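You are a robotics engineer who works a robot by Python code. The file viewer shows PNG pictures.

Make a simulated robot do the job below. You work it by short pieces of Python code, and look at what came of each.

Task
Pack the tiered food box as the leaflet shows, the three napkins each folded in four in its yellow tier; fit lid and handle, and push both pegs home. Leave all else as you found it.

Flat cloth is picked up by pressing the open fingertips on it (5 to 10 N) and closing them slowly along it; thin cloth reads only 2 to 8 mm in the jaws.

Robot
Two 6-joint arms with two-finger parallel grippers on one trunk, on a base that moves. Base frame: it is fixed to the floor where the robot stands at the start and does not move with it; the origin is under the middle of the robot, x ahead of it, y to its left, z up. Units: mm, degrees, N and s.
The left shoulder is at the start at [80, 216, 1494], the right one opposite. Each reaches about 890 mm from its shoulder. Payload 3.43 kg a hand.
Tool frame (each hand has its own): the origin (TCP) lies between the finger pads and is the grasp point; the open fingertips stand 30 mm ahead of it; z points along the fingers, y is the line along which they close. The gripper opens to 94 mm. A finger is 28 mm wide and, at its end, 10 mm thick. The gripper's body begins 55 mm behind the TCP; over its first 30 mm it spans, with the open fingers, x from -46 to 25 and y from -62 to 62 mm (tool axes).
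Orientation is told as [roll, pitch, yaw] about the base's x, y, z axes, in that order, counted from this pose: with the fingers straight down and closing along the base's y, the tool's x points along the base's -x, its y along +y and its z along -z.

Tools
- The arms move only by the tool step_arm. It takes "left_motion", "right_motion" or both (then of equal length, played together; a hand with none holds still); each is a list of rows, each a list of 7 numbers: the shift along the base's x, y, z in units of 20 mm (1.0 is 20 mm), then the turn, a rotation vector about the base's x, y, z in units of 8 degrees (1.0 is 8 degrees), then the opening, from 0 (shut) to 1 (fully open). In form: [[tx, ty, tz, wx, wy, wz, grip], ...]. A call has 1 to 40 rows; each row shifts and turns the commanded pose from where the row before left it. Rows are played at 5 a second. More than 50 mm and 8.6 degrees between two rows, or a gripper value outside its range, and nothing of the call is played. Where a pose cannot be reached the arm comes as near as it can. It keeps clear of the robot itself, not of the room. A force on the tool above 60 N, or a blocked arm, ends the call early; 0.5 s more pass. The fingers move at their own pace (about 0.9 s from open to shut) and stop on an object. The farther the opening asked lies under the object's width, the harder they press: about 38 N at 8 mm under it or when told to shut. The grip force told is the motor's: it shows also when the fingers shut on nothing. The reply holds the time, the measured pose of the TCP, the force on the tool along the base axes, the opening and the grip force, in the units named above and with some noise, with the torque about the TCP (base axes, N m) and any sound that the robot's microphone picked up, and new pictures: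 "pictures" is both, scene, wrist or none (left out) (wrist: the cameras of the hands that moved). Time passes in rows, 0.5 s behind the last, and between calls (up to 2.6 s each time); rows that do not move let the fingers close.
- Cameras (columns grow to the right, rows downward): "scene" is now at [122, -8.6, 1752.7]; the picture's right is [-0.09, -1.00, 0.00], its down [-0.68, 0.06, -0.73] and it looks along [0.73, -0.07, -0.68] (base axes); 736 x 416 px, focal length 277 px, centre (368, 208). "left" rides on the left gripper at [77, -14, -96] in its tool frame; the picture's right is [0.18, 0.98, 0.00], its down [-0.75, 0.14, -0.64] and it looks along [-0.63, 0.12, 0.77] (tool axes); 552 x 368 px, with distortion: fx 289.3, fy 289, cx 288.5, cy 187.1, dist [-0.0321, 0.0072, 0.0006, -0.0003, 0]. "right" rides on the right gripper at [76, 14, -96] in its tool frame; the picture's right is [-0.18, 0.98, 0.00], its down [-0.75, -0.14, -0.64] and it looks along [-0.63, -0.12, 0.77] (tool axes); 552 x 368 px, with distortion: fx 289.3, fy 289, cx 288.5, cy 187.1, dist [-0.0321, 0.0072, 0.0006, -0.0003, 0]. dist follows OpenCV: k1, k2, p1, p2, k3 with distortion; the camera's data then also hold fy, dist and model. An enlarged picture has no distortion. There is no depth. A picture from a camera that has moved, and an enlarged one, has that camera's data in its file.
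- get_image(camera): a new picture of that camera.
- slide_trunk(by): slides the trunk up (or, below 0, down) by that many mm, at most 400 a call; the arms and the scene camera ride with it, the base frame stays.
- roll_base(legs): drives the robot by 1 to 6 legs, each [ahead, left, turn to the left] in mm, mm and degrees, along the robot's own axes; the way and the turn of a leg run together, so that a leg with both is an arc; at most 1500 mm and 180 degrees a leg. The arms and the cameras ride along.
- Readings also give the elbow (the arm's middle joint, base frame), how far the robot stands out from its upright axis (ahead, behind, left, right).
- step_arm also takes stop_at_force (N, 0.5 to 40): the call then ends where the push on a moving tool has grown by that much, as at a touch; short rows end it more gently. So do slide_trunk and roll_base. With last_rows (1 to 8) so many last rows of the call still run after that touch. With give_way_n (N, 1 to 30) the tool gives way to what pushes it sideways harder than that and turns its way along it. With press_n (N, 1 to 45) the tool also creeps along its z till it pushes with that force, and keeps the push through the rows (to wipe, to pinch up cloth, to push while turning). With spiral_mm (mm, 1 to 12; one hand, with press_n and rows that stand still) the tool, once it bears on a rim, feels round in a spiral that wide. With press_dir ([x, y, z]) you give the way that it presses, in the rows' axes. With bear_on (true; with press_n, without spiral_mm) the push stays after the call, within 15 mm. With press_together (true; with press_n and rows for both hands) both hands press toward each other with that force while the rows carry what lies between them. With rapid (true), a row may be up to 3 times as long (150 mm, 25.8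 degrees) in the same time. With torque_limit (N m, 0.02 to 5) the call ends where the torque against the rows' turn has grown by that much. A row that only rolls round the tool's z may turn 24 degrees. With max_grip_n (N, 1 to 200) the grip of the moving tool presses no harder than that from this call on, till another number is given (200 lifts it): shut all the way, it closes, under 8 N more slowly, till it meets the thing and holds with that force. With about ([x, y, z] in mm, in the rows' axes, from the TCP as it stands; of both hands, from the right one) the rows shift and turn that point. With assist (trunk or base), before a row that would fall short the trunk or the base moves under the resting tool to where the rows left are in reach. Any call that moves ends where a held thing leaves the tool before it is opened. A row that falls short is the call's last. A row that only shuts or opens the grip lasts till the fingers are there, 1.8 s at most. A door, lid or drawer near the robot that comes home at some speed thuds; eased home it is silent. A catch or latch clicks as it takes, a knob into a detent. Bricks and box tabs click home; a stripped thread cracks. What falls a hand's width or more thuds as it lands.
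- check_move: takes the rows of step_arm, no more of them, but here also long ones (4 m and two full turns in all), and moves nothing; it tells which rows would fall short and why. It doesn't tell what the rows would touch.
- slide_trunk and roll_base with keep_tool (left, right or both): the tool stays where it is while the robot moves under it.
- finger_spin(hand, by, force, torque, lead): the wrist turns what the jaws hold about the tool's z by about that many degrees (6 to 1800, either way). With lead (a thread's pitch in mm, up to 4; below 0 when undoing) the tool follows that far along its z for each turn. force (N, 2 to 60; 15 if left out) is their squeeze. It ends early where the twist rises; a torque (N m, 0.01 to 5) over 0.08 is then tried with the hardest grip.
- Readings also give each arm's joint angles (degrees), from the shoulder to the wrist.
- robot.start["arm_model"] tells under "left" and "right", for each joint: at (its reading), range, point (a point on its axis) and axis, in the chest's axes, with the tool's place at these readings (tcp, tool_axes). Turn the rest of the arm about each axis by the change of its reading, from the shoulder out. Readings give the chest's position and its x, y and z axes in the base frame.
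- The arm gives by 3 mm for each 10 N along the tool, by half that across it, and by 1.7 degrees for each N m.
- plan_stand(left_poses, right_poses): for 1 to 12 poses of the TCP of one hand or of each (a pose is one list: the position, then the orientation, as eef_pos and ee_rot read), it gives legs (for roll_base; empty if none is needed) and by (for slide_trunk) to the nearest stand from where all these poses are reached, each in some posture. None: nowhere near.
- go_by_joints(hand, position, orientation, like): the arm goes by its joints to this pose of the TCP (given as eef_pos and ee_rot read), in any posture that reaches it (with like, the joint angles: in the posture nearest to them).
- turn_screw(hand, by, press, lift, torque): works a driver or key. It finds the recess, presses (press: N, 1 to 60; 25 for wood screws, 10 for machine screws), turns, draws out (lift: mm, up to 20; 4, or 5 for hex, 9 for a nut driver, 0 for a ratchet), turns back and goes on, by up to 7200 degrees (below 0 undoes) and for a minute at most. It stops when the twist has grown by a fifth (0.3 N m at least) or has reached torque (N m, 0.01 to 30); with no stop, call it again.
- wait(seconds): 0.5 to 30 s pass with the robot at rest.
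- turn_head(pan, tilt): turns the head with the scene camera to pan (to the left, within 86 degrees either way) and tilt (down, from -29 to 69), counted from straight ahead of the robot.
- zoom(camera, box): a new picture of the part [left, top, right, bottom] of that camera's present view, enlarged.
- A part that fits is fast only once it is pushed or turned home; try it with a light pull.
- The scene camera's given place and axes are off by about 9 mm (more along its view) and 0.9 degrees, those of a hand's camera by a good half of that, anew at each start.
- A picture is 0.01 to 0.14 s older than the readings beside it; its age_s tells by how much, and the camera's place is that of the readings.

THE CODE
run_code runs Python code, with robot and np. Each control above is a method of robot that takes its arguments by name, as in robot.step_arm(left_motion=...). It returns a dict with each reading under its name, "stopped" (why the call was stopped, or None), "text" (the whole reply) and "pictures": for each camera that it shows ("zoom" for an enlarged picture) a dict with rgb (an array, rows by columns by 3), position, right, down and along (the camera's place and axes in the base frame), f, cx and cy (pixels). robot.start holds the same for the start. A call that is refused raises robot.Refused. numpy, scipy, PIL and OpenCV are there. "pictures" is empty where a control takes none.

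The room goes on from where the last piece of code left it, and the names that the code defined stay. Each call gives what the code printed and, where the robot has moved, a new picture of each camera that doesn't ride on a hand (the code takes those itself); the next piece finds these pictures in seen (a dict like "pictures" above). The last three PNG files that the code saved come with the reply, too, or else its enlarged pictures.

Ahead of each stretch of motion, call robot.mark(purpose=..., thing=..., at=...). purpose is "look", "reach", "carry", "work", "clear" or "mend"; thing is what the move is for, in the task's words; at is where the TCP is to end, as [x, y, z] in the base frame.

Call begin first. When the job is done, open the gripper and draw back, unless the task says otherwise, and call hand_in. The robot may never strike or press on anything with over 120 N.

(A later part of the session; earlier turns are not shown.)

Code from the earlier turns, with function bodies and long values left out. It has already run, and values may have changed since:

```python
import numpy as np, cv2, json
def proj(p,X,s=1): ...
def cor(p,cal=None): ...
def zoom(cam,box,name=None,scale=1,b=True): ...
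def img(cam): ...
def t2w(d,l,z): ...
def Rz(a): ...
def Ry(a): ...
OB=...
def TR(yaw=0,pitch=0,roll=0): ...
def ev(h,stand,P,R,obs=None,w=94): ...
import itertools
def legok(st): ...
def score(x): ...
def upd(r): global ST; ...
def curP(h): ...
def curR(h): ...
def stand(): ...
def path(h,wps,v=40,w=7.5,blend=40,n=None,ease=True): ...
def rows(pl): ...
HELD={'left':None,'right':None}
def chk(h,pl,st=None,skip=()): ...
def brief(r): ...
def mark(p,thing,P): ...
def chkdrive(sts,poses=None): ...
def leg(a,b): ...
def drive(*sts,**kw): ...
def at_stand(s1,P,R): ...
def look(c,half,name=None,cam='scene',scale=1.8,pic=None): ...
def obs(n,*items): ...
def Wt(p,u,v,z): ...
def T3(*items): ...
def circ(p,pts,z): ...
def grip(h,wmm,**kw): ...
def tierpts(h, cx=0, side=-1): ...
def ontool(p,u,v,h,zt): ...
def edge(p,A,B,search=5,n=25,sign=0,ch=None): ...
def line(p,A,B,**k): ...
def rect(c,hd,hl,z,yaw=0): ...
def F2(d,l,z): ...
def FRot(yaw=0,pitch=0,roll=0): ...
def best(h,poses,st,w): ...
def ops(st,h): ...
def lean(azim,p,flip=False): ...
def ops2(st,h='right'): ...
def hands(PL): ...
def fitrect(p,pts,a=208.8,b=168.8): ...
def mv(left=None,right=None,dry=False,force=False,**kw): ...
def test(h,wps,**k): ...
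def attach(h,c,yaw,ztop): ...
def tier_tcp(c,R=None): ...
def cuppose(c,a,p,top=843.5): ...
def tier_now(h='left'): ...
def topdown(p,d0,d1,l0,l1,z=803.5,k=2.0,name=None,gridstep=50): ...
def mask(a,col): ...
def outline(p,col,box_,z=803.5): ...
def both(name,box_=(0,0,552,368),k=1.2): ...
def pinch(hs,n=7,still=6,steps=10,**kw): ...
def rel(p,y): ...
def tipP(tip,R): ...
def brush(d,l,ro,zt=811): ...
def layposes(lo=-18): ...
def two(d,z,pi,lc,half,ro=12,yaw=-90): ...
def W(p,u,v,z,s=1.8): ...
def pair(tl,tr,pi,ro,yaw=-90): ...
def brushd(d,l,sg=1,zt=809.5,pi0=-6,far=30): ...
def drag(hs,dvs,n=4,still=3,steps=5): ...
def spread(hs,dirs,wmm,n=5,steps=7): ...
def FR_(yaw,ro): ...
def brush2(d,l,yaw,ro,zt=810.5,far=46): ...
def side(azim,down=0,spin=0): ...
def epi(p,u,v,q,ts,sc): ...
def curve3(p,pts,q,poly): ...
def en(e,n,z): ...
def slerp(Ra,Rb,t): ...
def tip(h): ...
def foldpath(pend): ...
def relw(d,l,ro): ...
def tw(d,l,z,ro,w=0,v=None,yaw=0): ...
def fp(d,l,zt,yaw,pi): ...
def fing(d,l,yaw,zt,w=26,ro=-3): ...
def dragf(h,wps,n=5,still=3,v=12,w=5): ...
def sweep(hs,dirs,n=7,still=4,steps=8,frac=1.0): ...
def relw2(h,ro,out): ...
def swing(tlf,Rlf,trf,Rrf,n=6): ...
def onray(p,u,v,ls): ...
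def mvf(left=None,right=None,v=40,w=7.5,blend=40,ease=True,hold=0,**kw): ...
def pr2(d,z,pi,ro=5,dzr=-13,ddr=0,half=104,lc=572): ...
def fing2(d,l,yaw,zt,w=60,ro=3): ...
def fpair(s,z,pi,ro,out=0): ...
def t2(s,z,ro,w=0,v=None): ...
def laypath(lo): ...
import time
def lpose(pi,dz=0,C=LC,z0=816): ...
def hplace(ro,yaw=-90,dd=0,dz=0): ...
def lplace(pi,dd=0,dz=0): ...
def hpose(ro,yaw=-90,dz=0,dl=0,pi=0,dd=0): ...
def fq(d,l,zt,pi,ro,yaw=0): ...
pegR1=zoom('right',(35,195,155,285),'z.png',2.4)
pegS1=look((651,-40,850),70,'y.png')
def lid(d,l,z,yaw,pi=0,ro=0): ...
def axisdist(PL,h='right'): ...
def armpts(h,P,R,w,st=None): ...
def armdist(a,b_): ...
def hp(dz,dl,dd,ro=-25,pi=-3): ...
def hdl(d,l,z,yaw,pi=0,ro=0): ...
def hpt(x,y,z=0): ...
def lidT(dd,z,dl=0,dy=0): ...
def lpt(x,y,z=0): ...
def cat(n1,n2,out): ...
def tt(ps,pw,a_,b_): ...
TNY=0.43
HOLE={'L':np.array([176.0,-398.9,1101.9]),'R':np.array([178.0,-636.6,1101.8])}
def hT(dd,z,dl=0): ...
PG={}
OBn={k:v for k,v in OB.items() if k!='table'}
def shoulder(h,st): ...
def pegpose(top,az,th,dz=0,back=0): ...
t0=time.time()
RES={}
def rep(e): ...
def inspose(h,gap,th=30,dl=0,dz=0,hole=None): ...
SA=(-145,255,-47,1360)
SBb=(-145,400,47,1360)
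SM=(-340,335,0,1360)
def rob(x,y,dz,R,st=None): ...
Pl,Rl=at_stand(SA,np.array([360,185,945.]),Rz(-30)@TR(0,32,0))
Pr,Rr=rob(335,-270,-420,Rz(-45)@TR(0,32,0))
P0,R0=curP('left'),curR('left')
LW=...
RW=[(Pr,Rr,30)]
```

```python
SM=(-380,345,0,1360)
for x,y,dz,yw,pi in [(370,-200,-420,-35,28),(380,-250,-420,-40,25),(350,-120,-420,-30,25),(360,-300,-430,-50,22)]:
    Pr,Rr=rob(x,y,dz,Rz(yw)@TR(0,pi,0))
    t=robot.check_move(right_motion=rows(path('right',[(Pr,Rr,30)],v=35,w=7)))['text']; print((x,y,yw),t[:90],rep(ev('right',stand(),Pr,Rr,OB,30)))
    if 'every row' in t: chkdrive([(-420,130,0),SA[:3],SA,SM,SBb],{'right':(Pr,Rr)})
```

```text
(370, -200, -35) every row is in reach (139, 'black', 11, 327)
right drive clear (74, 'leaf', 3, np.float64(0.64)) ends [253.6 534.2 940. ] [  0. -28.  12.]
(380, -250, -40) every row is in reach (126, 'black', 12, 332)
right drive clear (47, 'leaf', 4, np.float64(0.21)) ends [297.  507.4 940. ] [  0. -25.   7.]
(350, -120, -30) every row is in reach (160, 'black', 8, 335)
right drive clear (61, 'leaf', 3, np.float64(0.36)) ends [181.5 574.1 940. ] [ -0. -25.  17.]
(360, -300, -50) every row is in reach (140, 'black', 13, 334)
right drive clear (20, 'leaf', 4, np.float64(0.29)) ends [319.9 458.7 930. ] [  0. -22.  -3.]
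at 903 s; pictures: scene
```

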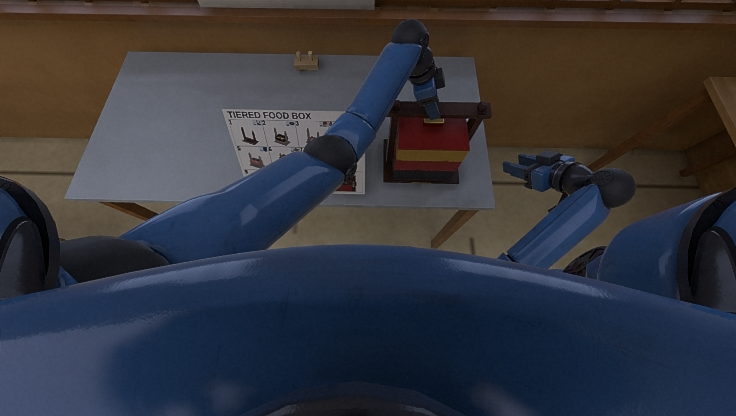

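```python
Pr,Rr=rob(370,-200,-420,Rz(-35)@TR(0,28,0)); RW=[(Pr,Rr,30)]
PL=mv(left=LW,right=RW,v=35,w=7,blend=25,dry=True,skip=('handle',)); print(hands(PL))
mark('clear','handle',Pl)
r=mv(left=LW,right=RW,v=35,w=7,blend=25,quiet=True,skip=('handle',))
p=look(F2(0,0,1080),170,'z.png'); q=look((75,-230,860),110,'x.png'); q2=look((75,-85,860),80,'y.png')
```

```text
left rows 26 clear (32, 'tenL', 0) margin 9 D 642 qend [19.0, -17.0, 0.0, 135.0, 1.0, -86.0, -2.0]
right rows 26 clear (128, 'black', 7) margin 8 D 406 qend [-19.0, -18.0, 0.0, 136.0, -23.0, -100.0, 46.0]
every row is in reach
(175, 10)
t909 
 l P[ -40.9  -11.  1078. ] rot[ -0.1 -31.7  18.1] F[-2.1  1.3 -0.1] T[-0.24, -0.24, -0.27] w30.3 g0
 r P[ -57.1 -533.  1075. ] rot[ -0.4 -28.  -34. ] F[-1.3 -3.6 -0.2] T[0.38, -0.25, 0.29] w30.3 g0
 stand [-431.  -339.5    0.9 1493.8] ["left joints allow a turn about the tool's z of: [170.0, -170.0]", "right joints allow a turn about the tool's z of: [120.0, -210.0]"]
at 909 s; pictures: scene, z.png, x.png, y.png
```

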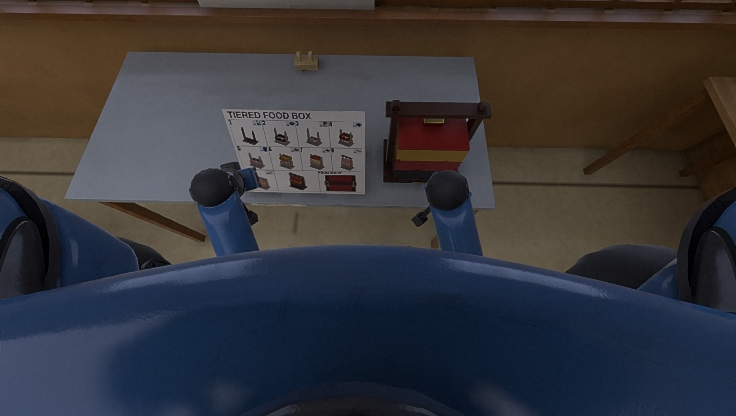

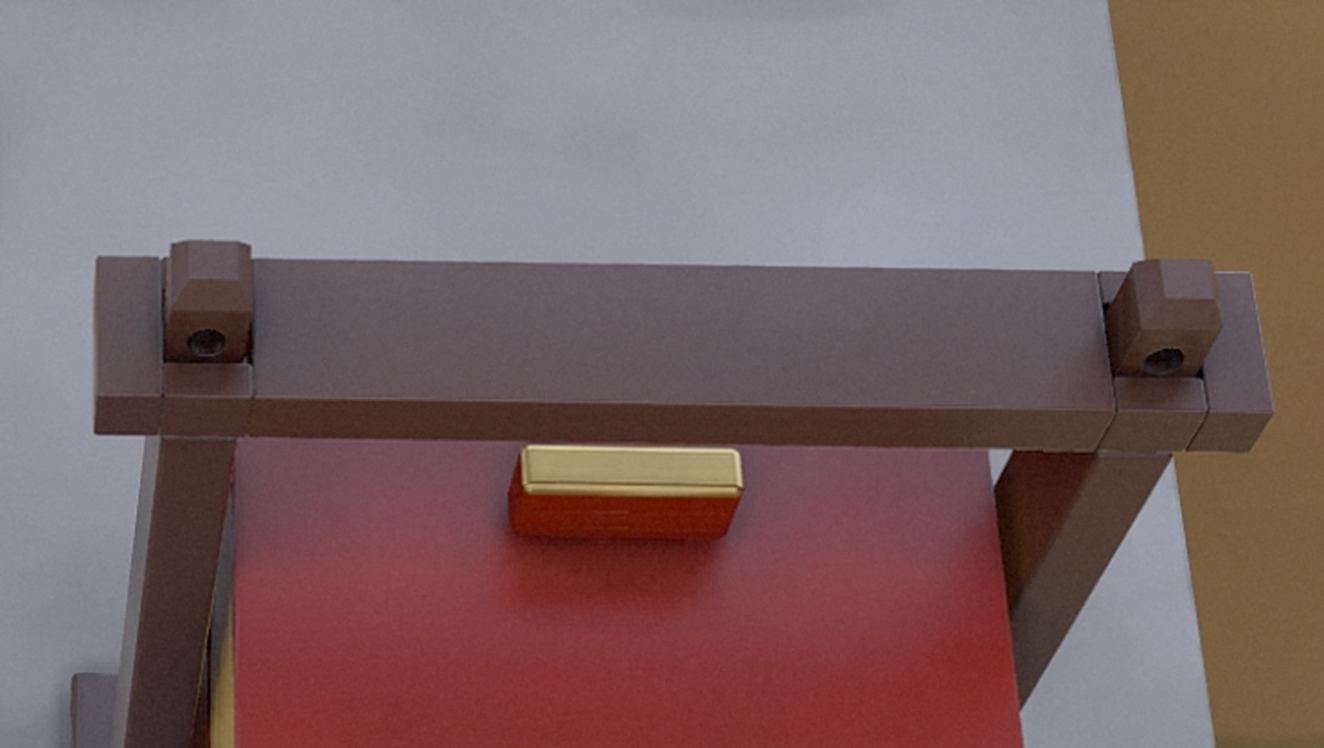

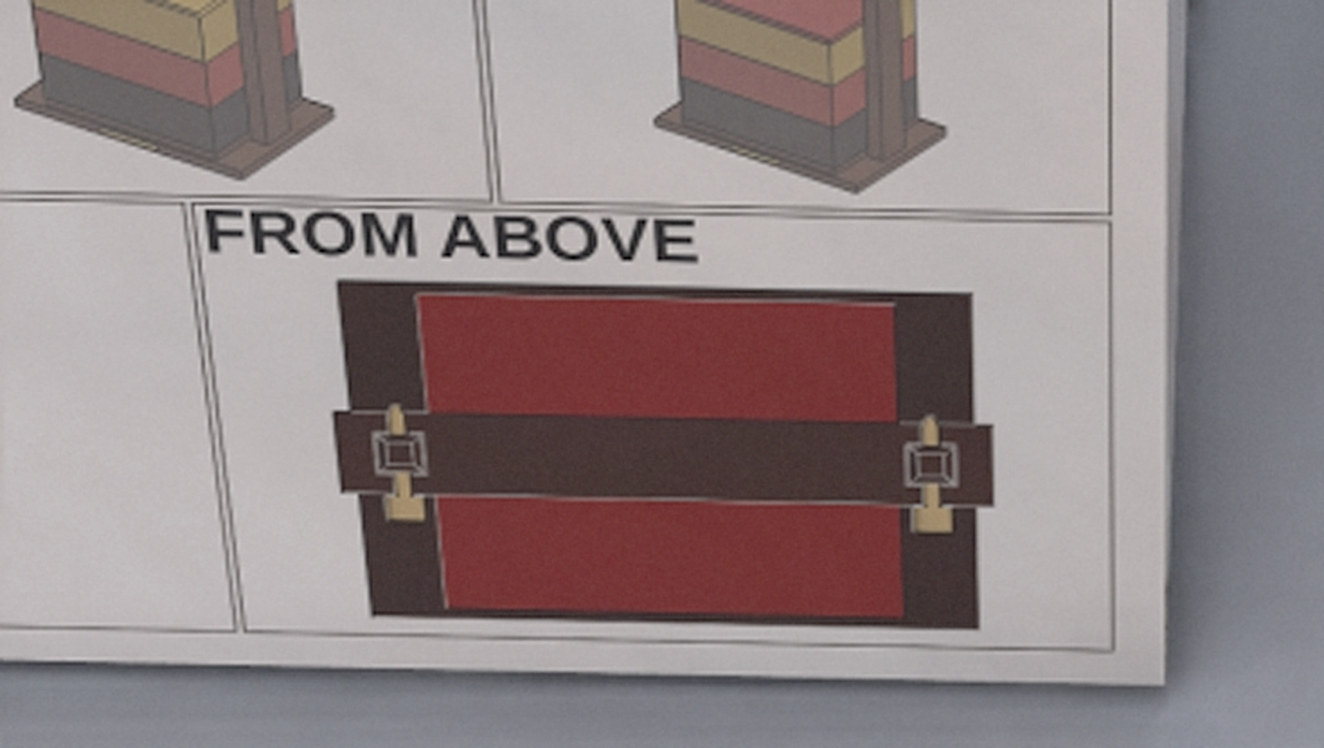

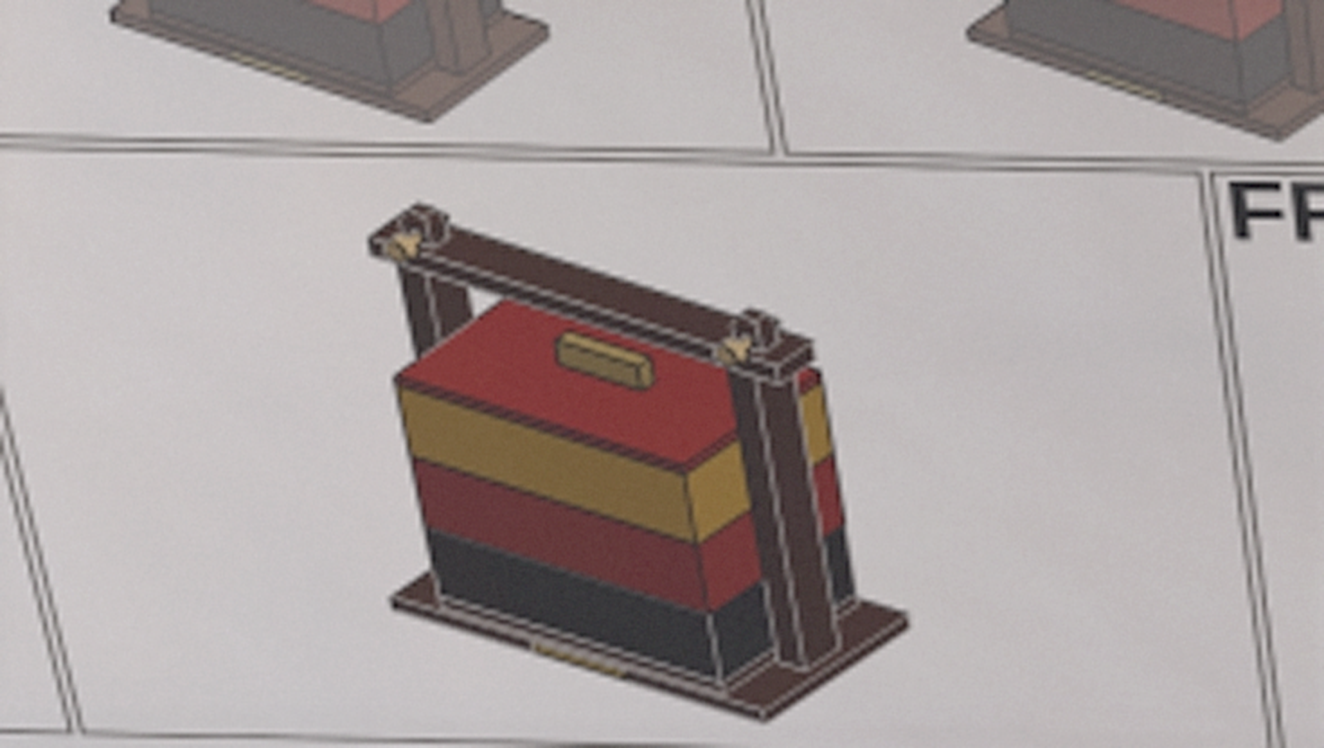

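```python
chkdrive([(-420,130,0),SA[:3],SA])
mark('reach','peg',pegpose(PG['L'],-22,30)[0])
r=drive((-420,120,0),(-150,240,-47))
r=upd(robot.slide_trunk(by=1360-stand()[3])); brief(r)
p=look((650,-40,850),70,'z.png')
print([rep(ev('left',stand(),*pegpose(PG['L'],-22,30,dz=dz,back=bk),OBn,30)) for dz,bk in((0,0),(50,0),(10,40))])
```

```text
left drive clear (98, 'leaf', 2, np.float64(0.79)) ends [360.3 185.5 944.2] [ -0.1 -31.7 -29.8]
right drive clear (106, 'leaf', 2, np.float64(1.0)) ends [ -38.1 -152.2  941.2] [ -0.4 -28.  -81.9]
t915 
 l P[ 352.6  180.1 1077.9] rot[ -0.1 -31.6 -29.9] F[-0.2 -0.9 -0.6] T[-0.02, -0.02, -0.15] w30.3 g0
 r P[ -45.4 -157.6 1074.5] rot[ -0.4 -28.  -81.9] F[ 0.4 -0.7  0.5] T[-0.0, 0.13, 0.11] w30.3 g0
 stand [-152.1  249.8  -47.  1493.9] 
t917 
 l P[351.6 179.7 945.2] rot[ -0.1 -31.7 -29.9] F[0.5 0.2 0.2] T[-0.1, 0.21, -0.22] w30.3 g0
 r P[ -46.4 -158.   941. ] rot[ -0.4 -28.  -81.9] F[-0.3 -0.   1.1] T[0.04, 0.08, 0.26] w30.3 g0
 stand [-153.7  250.   -47.  1360.3] 
[(69, 'leaf', 46, 651), (67, 'leaf', 47, 629), (60, 'leaf', 44, 614)]
at 917 s; pictures: scene, z.png
```

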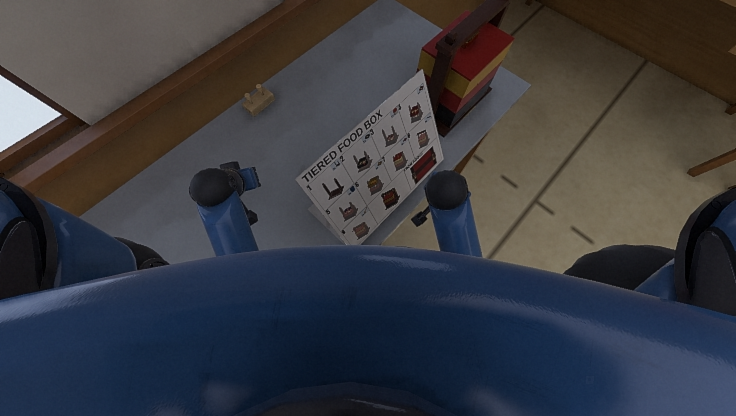

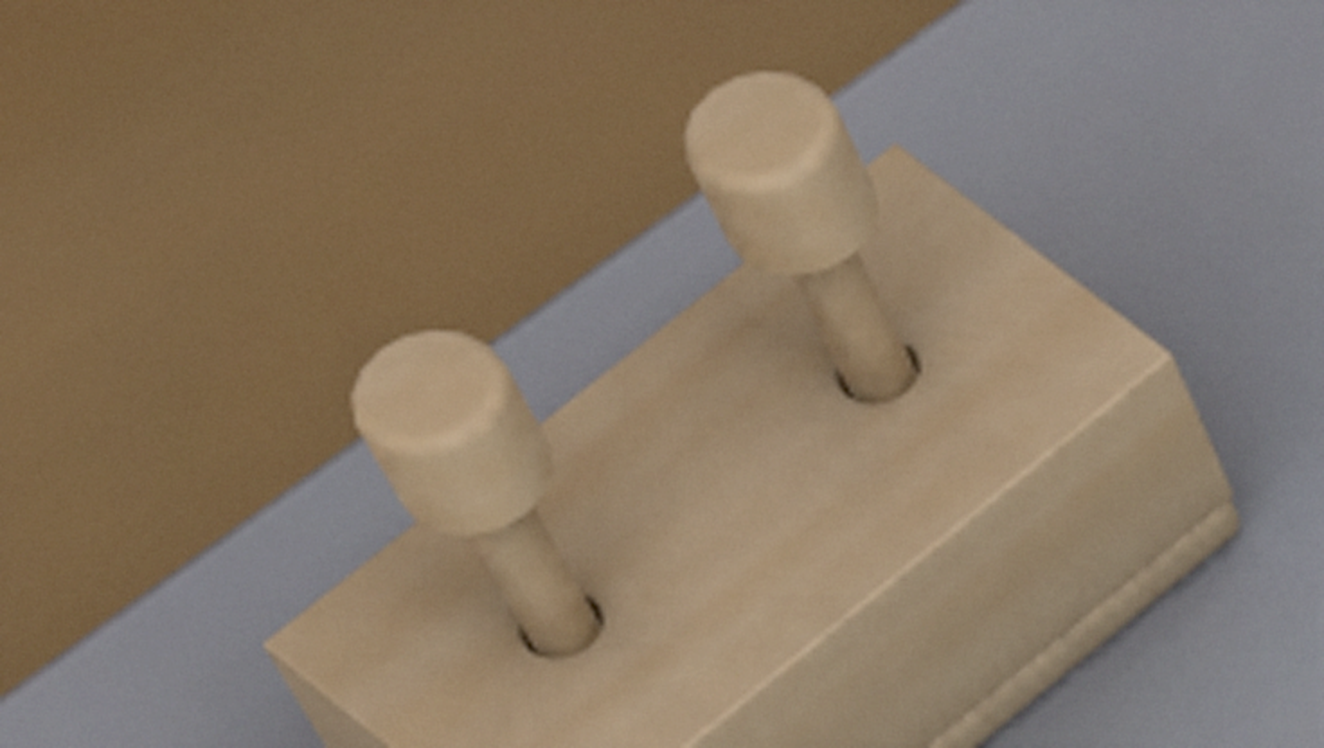

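```python
print(Wt(p,430,389,868.4),Wt(p,763,129,868.3),Wt(p,561,622,830.8),Wt(p,878,367,830.8)); pS=p
LW=[(*pegpose(PG['L']+[-60,35,0],-24,31,dz=20,back=40),30),(*pegpose(PG['L'],-22,30,back=38),30,14)]
r=mv(left=LW,v=35,w=6)
a=zoom('left',(170,30,430,203),'x.png',2.4)
```

```text
[649.  -14.7 868.4] [651.6 -64.7 868.3] [648.8 -14.7 830.8] [651.6 -64.6 830.8]
left rows 14 clear (60, 'leaf', 13) margin 12 D 619 qend [14.0, 35.0, 0.0, 63.0, -6.0, -68.0, 12.0]
t920 
 l P[621.4  -3.2 912.9] rot[ -0.2 -30.1 -22. ] F[0.2 1.3 0.1] T[-0.39, 0.06, -0.26] w30.3 g0
 r P[ -46.4 -157.9  940.4] rot[ -0.4 -28.  -81.9] F[-0.1 -0.1  0.8] T[0.06, 0.11, 0.25] w30.3 g0
 stand [-153.4  249.8  -47.  1360.3] ["left joints allow a turn about the tool's z of: [180.0, -160.0]"]
at 920 s; pictures: scene, x.png
```

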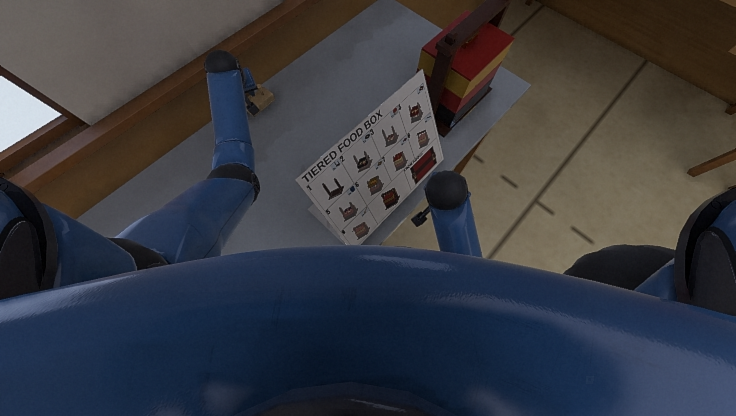

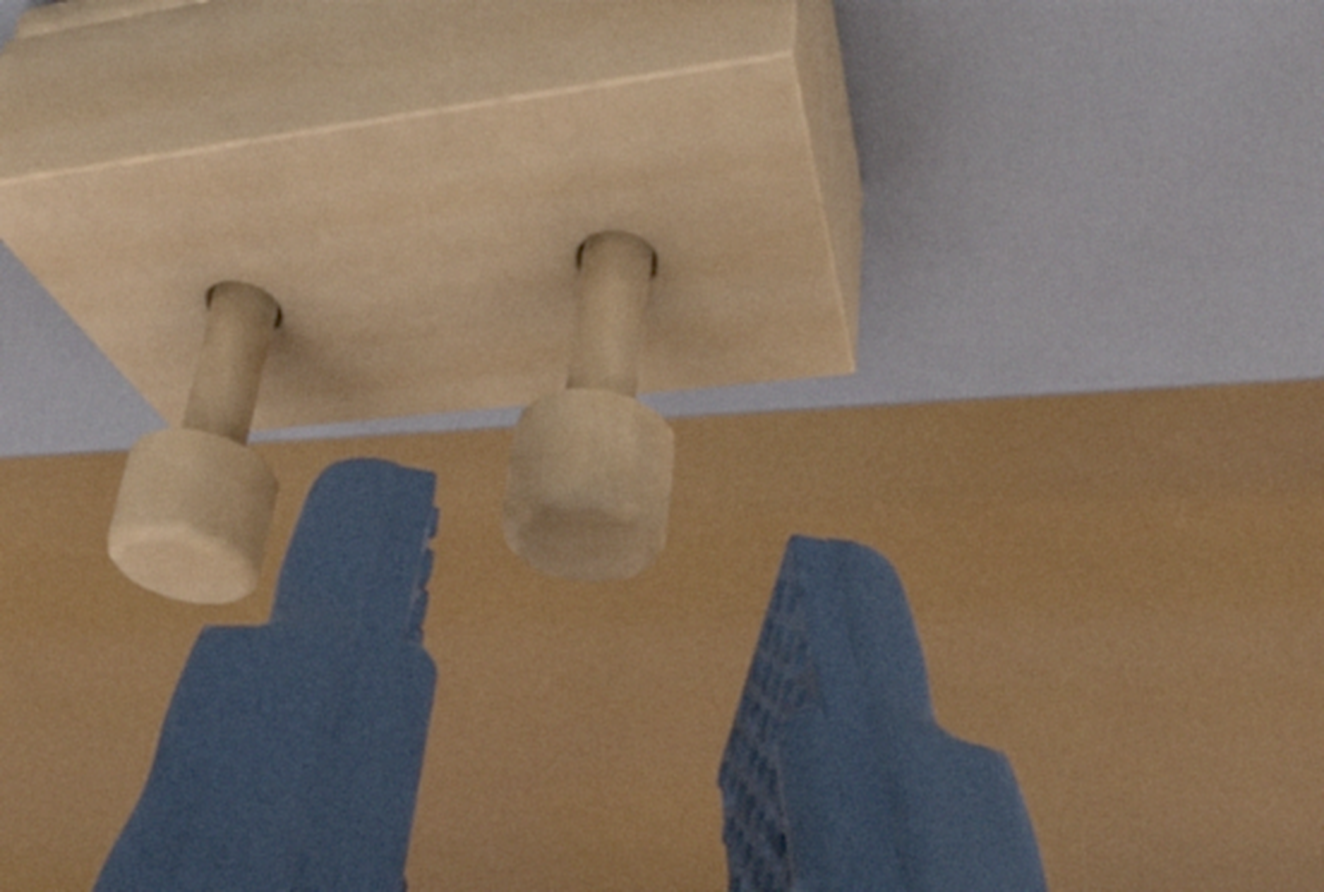

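```python
print(T3((pS,430,389),(a,585,535)),T3((pS,561,622),(a,617,259)),T3((pS,763,129),(a,184,563)))
print(Wt(a,585,535,868.4),Wt(a,617,259,830.8),Wt(a,591,437,854))
```

```text
(array([649.6, -15. , 867.7]), [0.0, 0.0]) (array([649.4, -15. , 830. ]), [0.1, 0.1]) (array([651.1, -64.6, 868.7]), [0.0, 0.0])
[648.5 -14.7 868.4] [648.4 -14.8 830.8] [650.8 -16.1 854. ]
at 920 s; pictures: none, as the robot has not moved
```

```python
PG['L']=np.array([649.2,-14.9,868.1])
r=mv(left=[(*pegpose(PG['L'],-22,30,back=8),28,10),(*pegpose(PG['L'],-22,30),28,4)],v=10,quiet=True)
r=grip('left',0)
a=zoom('left',(170,30,430,203),'x.png',2.4)
P0,R0=curP('left'),curR('left'); PEG={'left':(R0.T@(PG['L']-P0),R0.T@np.array([0,0,-1.]))}; print(PEG)
```

```text
t922 
 l P[638.8 -10.9 880.4] rot[ -0.  -29.6 -22.2] F[ 1.9  1.1 -0.6] T[-0.13, 0.44, -0.12] w27.4 g0
 r P[ -46.4 -157.9  940.4] rot[ -0.4 -28.  -81.9] F[-0.1  0.   0.8] T[0.05, 0.09, 0.24] w30.3 g0
 stand [-153.5  249.8  -47.  1360.3] ["left joints allow a turn about the tool's z of: [180.0, -160.0]"]
t922 
 l P[639.  -11.1 880.1] rot[ -0.  -29.6 -21.7] F[ 0.3 -0.4 -0.5] T[0.04, 0.22, 0.01] w16.3 g38
 r P[ -46.3 -157.8  940.4] rot[ -0.4 -28.  -81.9] F[-0.1  0.   0.8] T[0.05, 0.09, 0.24] w30.3 g0
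 stand [-153.5  249.8  -47.  1360.3] ["left joints allow a turn about the tool's z of: [180.0, -160.0]"]
{'left': (array([-3.5,  0.2, 15.8]), array([0.5, 0. , 0.9]))}
at 923 s; pictures: scene, x.png
```

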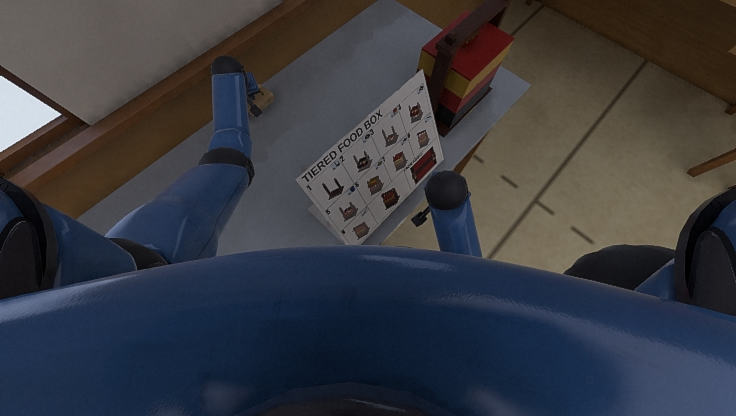

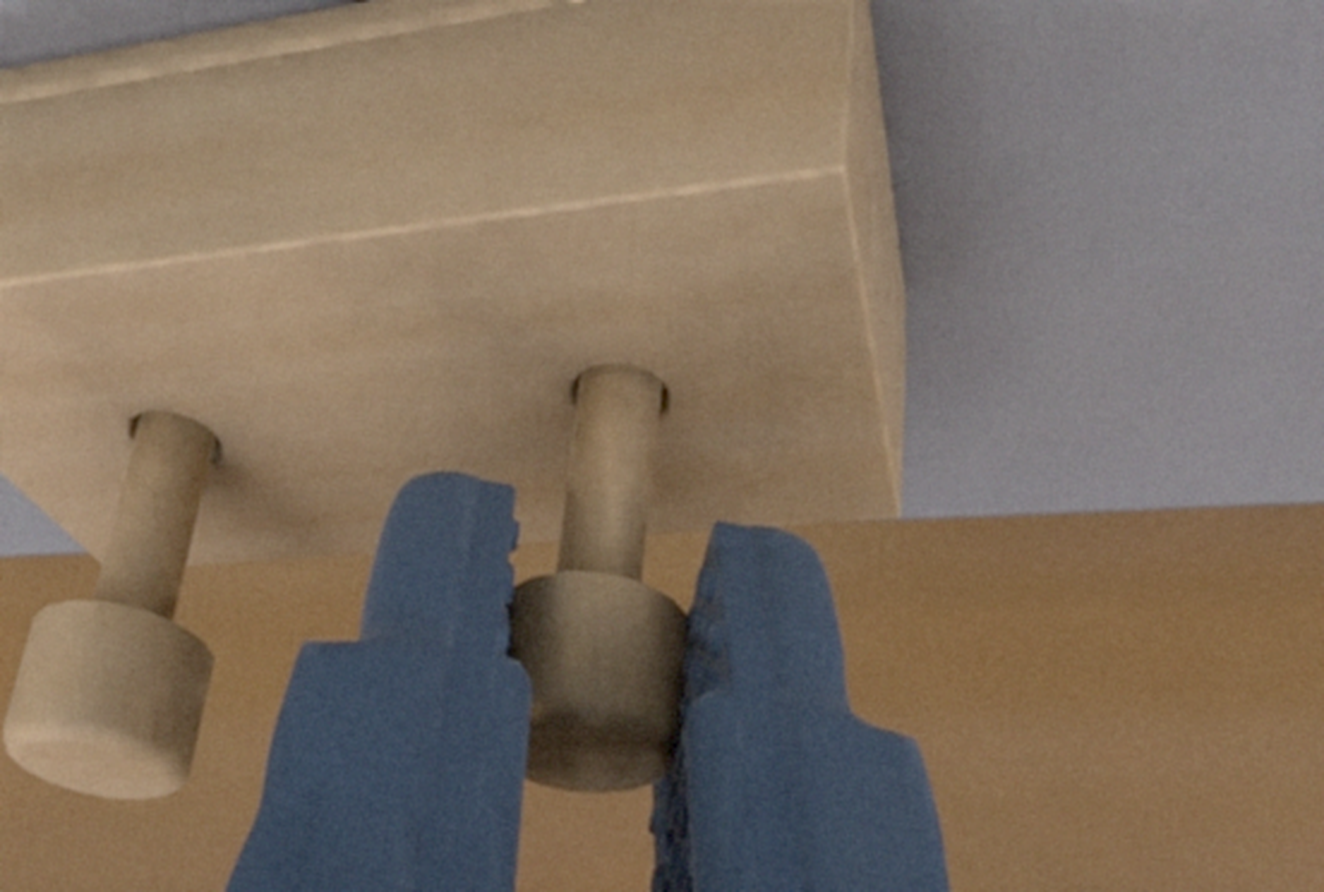

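```python
print(stand(), curP('left'), curP('right'))
```

```text
(np.float64(-153.53971392513222), np.float64(249.83631394251051), np.float64(-47.00206505933514), np.float64(1360.3)) [639.  -11.1 880.1] [ -46.3 -157.8  940.4]
at 923 s; pictures: none, as the robot has not moved
```

```python
P=curP('left'); R=curR('left')
PLt=np.array([352,180,945.]); RLt=Rz(-30)@TR(0,32,0)
mark('carry','peg',PLt)
r=mv(left=[(P+[0,0,45],R,0)],v=60,stop_at_force=12)
print(r['text'][:900])
p1=zoom('left',[126,60,426,260],'a.png',2.0)
p2=look((660,-35,850),90,'b.png')
```

```text
left rows 3 clear (67, 'leaf', 3) margin 46 D 652 qend [14.0, 39.0, 0.0, 57.0, -6.0, -68.0, 12.0]
t925 
 l P[638.6 -10.8 925.2] rot[ -0.  -29.6 -21.7] F[ 1.   0.8 -1.8] T[-0.21, 0.23, -0.19] w16.3 g38
 r P[ -46.4 -157.8  940.4] rot[ -0.4 -28.  -81.9] F[0.  0.  0.8] T[0.05, 0.1, 0.23] w30.3 g0
 stand [-153.6  249.9  -47.  1360.3] ["left joints allow a turn about the tool's z of: [180.0, -160.0]"]
time_s: 924.7
left_eef_pos: [1115.3, -132.4, 925.2]
left_ee_rot: [0.0, -29.6, -9.4]
left_contact_force: [0.8, 1.0, -1.8]
left_ft_torque: [-0.25, 0.18, -0.19]
left_grip_width: 16.3
left_grip_force: 37.7
left_joint angles: [14.3, 39.2, 0.0, 57.6, -5.9, -67.7, 11.8]
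left_elbow: [716.0, -4.0, 1103.0]
right_eef_pos: [477.2, -421.8, 940.4]
right_ee_rot: [-0.4, -28.0, -69.6]
right_contact_force: [0.0, 0.0, 0.8]
right_ft_torque: [0.03, 0.11, 0.23]
right_grip_width: 30.3
right_grip_force: 0.0
right_joint angles: [-18.7, -17.2, 0.0, 135.6, -22.8, -100.3, 46.0]
right_elbow: [159.0, -249.0, 1003.0]
left joints allow a turn about the tool's z of: [180.0, -160.0]
trunk travel left (down, up): [-691.0, 149.0]
robot x, y, heading: [288.3, -50.1, -34.8]
stands out: [760.0, 390.0, 440.0, 380.0]
chest position: [285.7, -46.3, 1360.3]
chest axes: [[0.822, -0.5695, -0.0002], [0.5695, 0.822, 0.0], [0.0002, -0
at 925 s; pictures: scene, a.png, b.png
```

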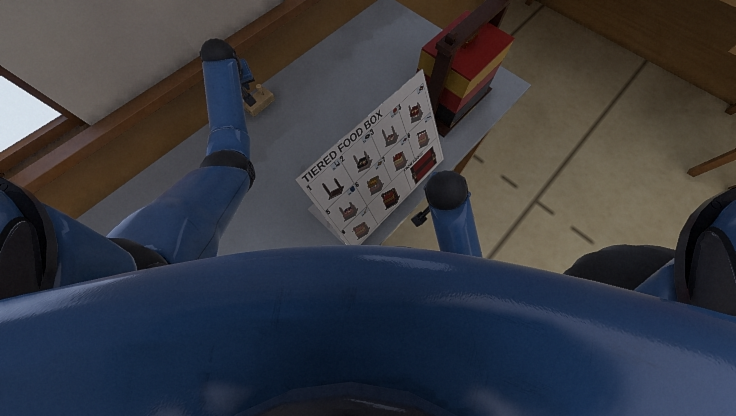

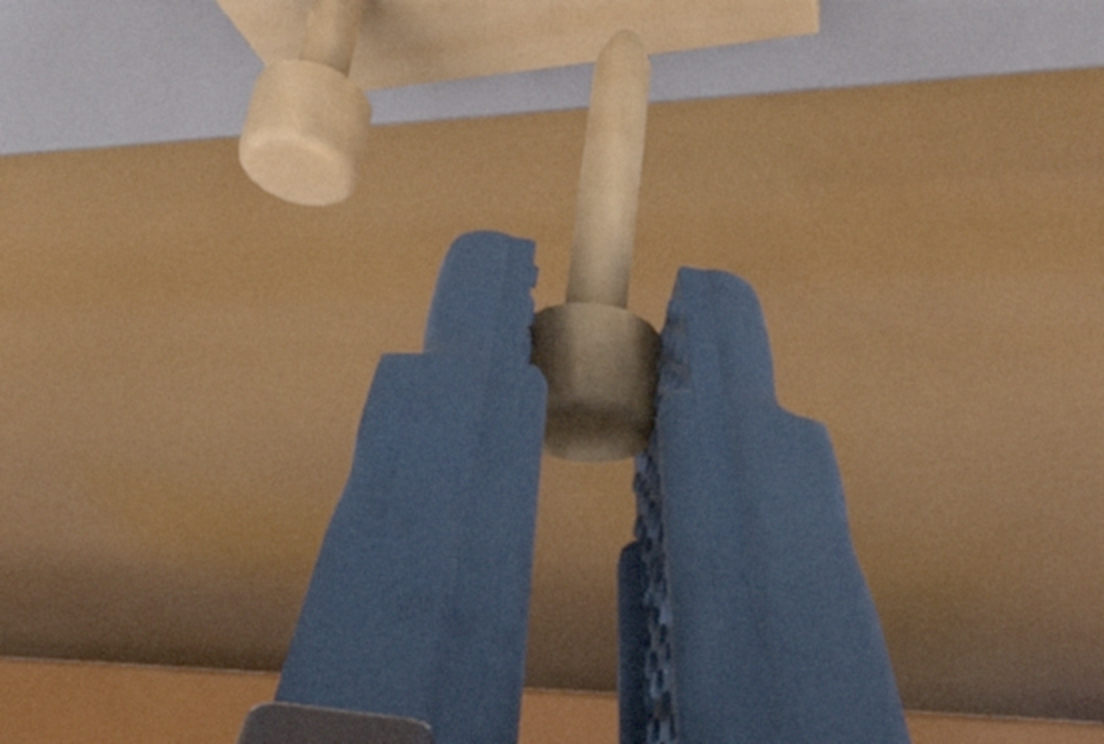

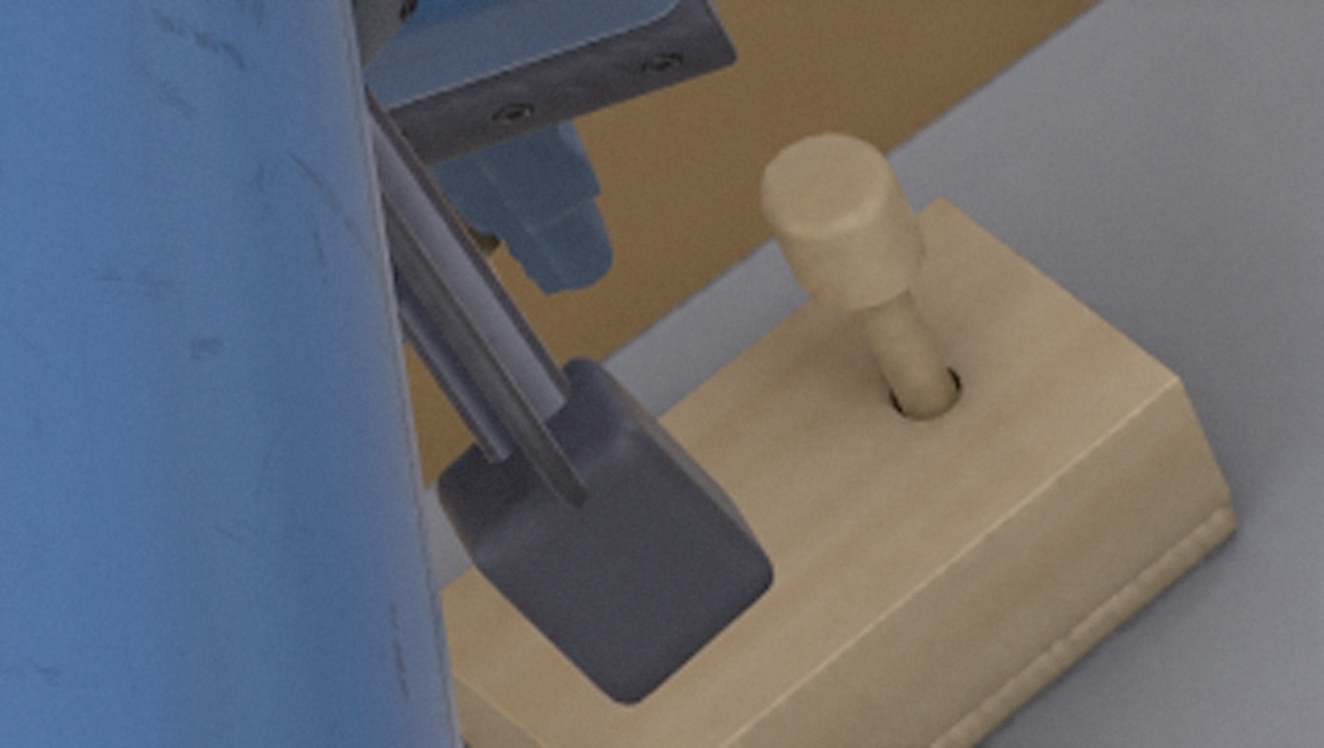

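```python
print(PEG, PG, SM, SBb)
HELD['left']=np.array([PEG['left'][0]+np.array(PEG['left'][1])*t for t in np.linspace(0,62,8)])
P=curP('left'); R=curR('left')
wp=[(np.array([520,110,945.]),slerp(R,RLt,0.5),0),(PLt,RLt,0)]
mv(left=wp,dry=True)
chkdrive([SM,SBb],{'left':(PLt,RLt),'right':(curP('right'),curR('right'))})
for b in (38,0):
    Pp,Rp=pegpose(PG['R'],-30,30,back=b)
    print(b,Pp,ev('right',tuple(SBb)+(1360,) if len(SBb)==3 else SBb,Pp,Rp,OBn,28))
```

```text
{'left': (array([-3.5,  0.2, 15.8]), array([0.5, 0. , 0.9]))} {'L': array([649.2, -14.9, 868.1]), 'R': array([651.9, -64.5, 868.2])} (-380, 345, 0, 1360) (-145, 400, 47, 1360)
left rows 11 clear (64, 'leaf', 1) margin 12 D 632 qend [19.0, -17.0, 0.0, 135.0, 1.0, -86.0, -2.0]
every row is in reach
left drive clear (69, 'held-table', 1, np.float64(0.29)) ends [-110.6  909.3  944.7] [  0. -32.  64.]
right drive clear (78, 'leaf', 0, np.float64(0.71)) ends [254.2 535.4 940.1] [ -0.4 -28.   12.1]
38 [625.9 -49.5 913.2] {'q': [80.0, 36.0, 0.0, 61.0, 2.0, -67.0, -4.0], 'm': 27, 'c': 45, 'k': 'leaf', 'D': 624}
0 [642.3 -59.  880.3] {'q': [80.0, 41.0, 0.0, 46.0, 2.0, -57.0, -4.0], 'm': 27, 'c': 51, 'k': 'leaf', 'D': 656}
at 925 s; pictures: scene
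```

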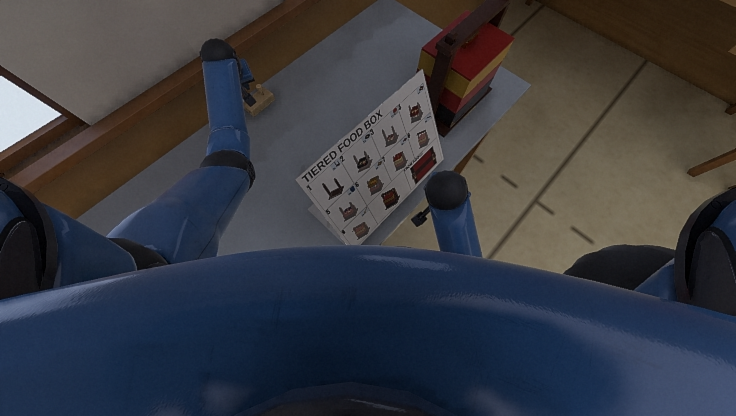

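```python
from PIL import Image, ImageDraw
p0=robot.start['pictures']['scene']
im=Image.fromarray(p0['rgb'].astype(np.uint8)).resize((1472,832),Image.LANCZOS); dr=ImageDraw.Draw(im)
for P_ in [(-110,909,944),(-110,909,0),(0,730,802),(-145,400,0),(-145,900,0),(-400,900,0)]:
    uv=proj(p0,t2w(*P_))[0]*2; dr.ellipse([uv[0]-4,uv[1]-4,uv[0]+4,uv[1]+4],outline='red'); dr.text((uv[0]+5,uv[1]),str(P_),fill='red')
im.save('a.png')
print({k:np.round(v,0).tolist() if isinstance(v,np.ndarray) else v for k,v in OB.items()})
```

```text
{'leaf': (array([ 120., -103.,  935.]), array([  3., 212., 150.]), array([[ 0.9,  0. ,  0.5],
       [ 0. ,  1. ,  0. ],
       [-0.5,  0. ,  0.9]])), 'leafback': (array([ 190., -103.,  870.]), array([ 25., 135.,  70.]), array([[1., 0., 0.],
       [0., 1., 0.],
       [0., 0., 1.]])), 'postL': (array([ 186.6, -398.5,  940. ]), array([ 21.,  10., 138.]), array([[ 1., -0.,  0.],
       [ 0.,  1.,  0.],
       [ 0.,  0.,  1.]])), 'postR': (array([ 188. , -636.5,  940. ]), array([ 21.,  10., 138.]), array([[ 1., -0.,  0.],
       [ 0.,  1.,  0.],
       [ 0.,  0.,  1.]])), 'wall': (array([ 850.,    0., 1000.]), array([  50., 3000., 1000.]), array([[1., 0., 0.],
       [0., 1., 0.],
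       [0., 0., 1.]])), 'tenL': (array([ 186.6, -398.5, 1098. ]), array([11.,  9., 22.]), array([[ 1., -0.,  0.],
       [ 0.,  1.,  0.],
       [ 0.,  0.,  1.]])), 'tenR': (array([ 188. , -636.5, 1098. ]), array([11.,  9., 22.]), array([[ 1., -0.,  0.],
       [ 0.,  1.,  0.],
       [ 0.,  0.,  1.]])), 'black': (array([ 188.3, -517.9,  921. ]), array([ 84.5, 104.5, 120. ]), array([[ 1., -0.,  0.],
       [ 0.,  1.,  0.],
       [ 0.,  0.,  1.]])), 'table': (array([360. ,   0. , 782.5]), array([362., 780.,  20.]), array([[1., 0., 0.],
       [0., 1., 0.],
       [0., 0., 1.]])), 'handle': (array([ 186.9, -517.8, 1088.5]), array([ 21.5, 146.5,   7.5]), array([[1., 0., 0.],
       [0., 1., 0.],
       [0., 0., 1.]]))}
at 925 s; pictures: a.png
```

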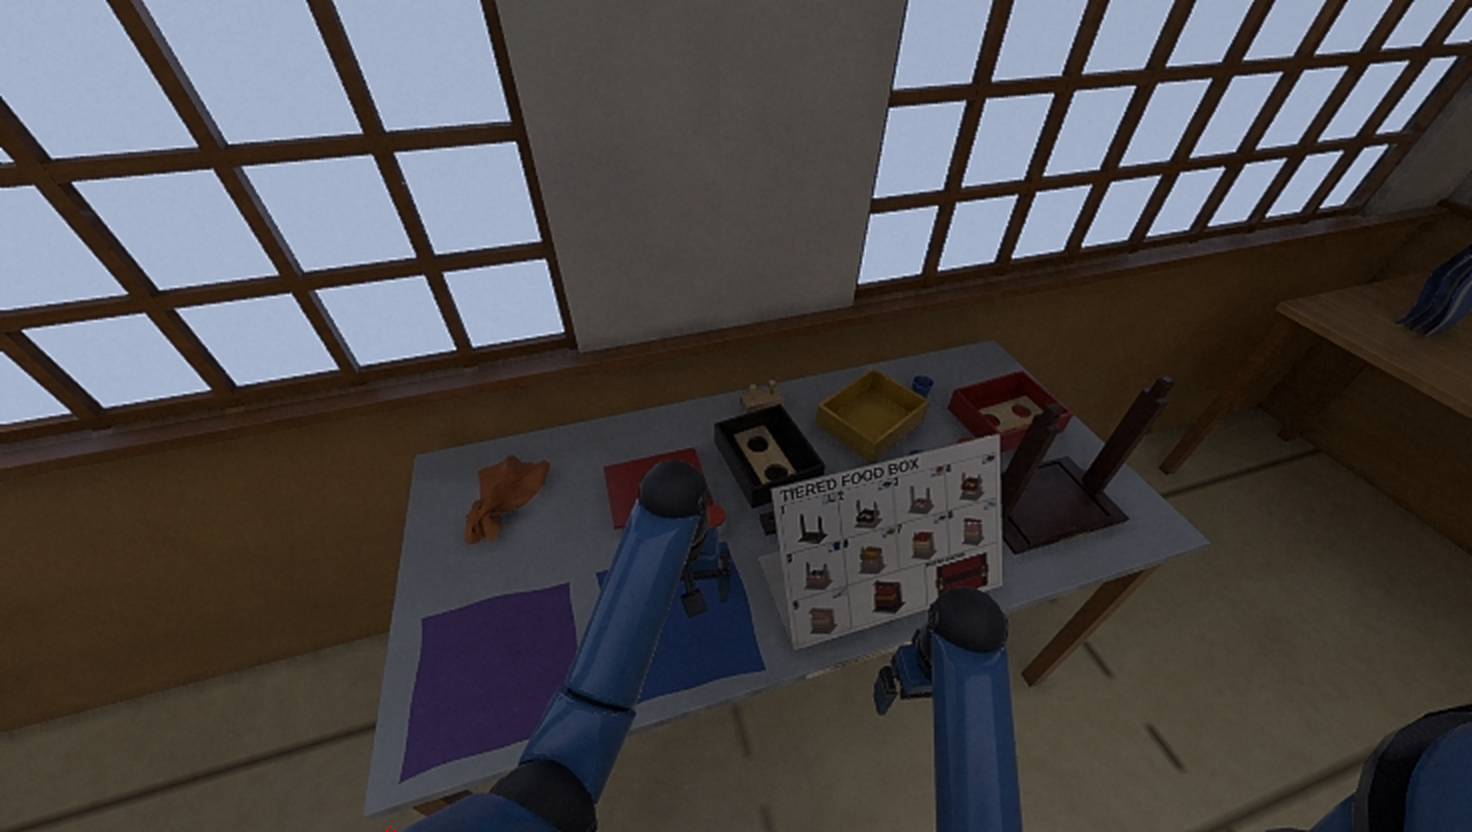

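```python
mark('carry','peg',PLt)
r=mv(left=wp)
mark('reach','second peg',pegpose(PG['R'],-30,30)[0])
r=drive(SM,SBb)
print(stand(), r['stopped'])
```

```text
left rows 11 clear (64, 'leaf', 1) margin 12 D 632 qend [19.0, -17.0, 0.0, 135.0, 1.0, -86.0, -2.0]
t927 
 l P[352.1 179.9 944.9] rot[ -0.1 -32.2 -30. ] F[ 1.6 -0.1  0. ] T[0.01, 0.23, -0.3] w16.3 g38
 r P[ -46.7 -157.5  940.9] rot[ -0.4 -28.  -81.9] F[-0.1  0.  -0.2] T[-0.04, 0.14, 0.22] w30.3 g0
 stand [-153.7  250.   -47.  1360.3] ["left joints allow a turn about the tool's z of: [170.0, -170.0]"]
t934 STOPPED: stopped in leg 2: the robot was blocked (trunk on something outside, right, 0.80 m up); the commanded pose is now the measured one 
 l P[-105.5  907.   944.8] rot[  0.  -32.1  62.5] F[-0.1  0.  -0.6] T[-0.12, -0.13, -0.26] w16.3 g38
 r P[248.7 523.1 940.3] rot[ -0.4 -27.9  10.5] F[ 0.  -0.7  0.5] T[-0.08, -0.04, 0.12] w30.3 g0
 stand [-153.4  399.    45.4 1360.3] ['the trunk leant on something, up to 26 N', 'stops so far: 1', 'stopped in leg 2: the robot was blocked (trunk on something outside, right, 0.80 m up); the commanded pose is now the measured one']
(np.float64(-153.38842145283107), np.float64(399.0213571291109), np.float64(45.43737438371414), np.float64(1360.3)) stopped in leg 2: the robot was blocked (trunk on something outside, right, 0.80 m up); the commanded pose is now the measured one
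at 934 s; pictures: scene
```

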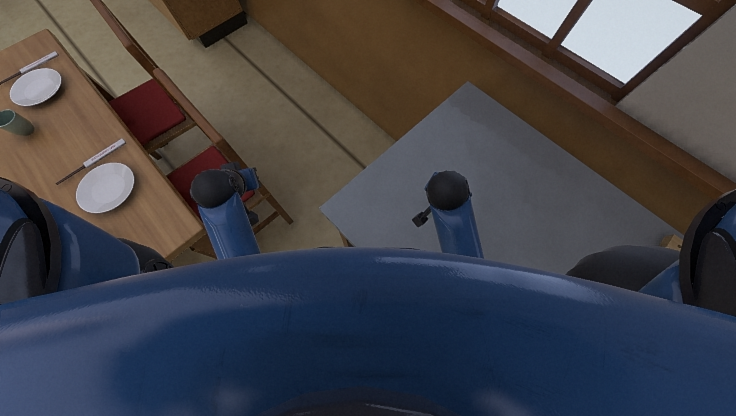

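```python
print(r['text'])
pa=zoom('scene',[100,60,380,260],'a.png',1.6)
pb=img('left'); Image.fromarray(pb['rgb'].astype(np.uint8)).resize((1104,736),Image.LANCZOS).save('b.png')
ps=cor(img('scene'))
print('table corners', Wt(ps,319,207,802.6) if False else '')
import inspect
```

```text
time_s: 933.9
left_eef_pos: [192.9, 606.0, 944.8]
left_ee_rot: [0.0, -32.1, 74.8]
left_contact_force: [-0.1, 0.0, -0.6]
left_ft_torque: [-0.09, -0.15, -0.26]
left_grip_width: 16.3
left_grip_force: 37.9
left_joint angles: [19.5, -17.5, 0.0, 135.3, 1.3, -85.6, -2.1]
left_elbow: [97.0, 209.0, 1004.0]
right_eef_pos: [620.7, 306.3, 940.3]
right_ee_rot: [-0.4, -27.9, 22.8]
right_contact_force: [0.2, -0.7, 0.5]
right_ft_torque: [-0.07, -0.06, 0.12]
right_grip_width: 30.3
right_grip_force: 0.1
right_joint angles: [-18.7, -17.2, 0.0, 135.7, -22.9, -100.4, 46.0]
right_elbow: [461.0, -19.0, 1003.0]
the trunk leant on something, up to 26 N
trunk travel left (down, up): [-692.0, 148.0]
robot x, y, heading: [251.4, 101.4, 57.7]
stands out: [430.0, 380.0, 370.0, 330.0]
chest position: [254.2, 99.5, 1360.3]
chest axes: [[0.534, 0.8455, -0.0012], [-0.8455, 0.534, 0.0005], [0.001, 0.0007, 1.0]]
head pan, tilt: [-0.1, 68.8]
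stops so far: 1
stopped in leg 2: the robot was blocked (trunk on something outside, right, 0.80 m up); the commanded pose is now the measured one
table corners 
at 934 s; pictures: a.png, b.png
```

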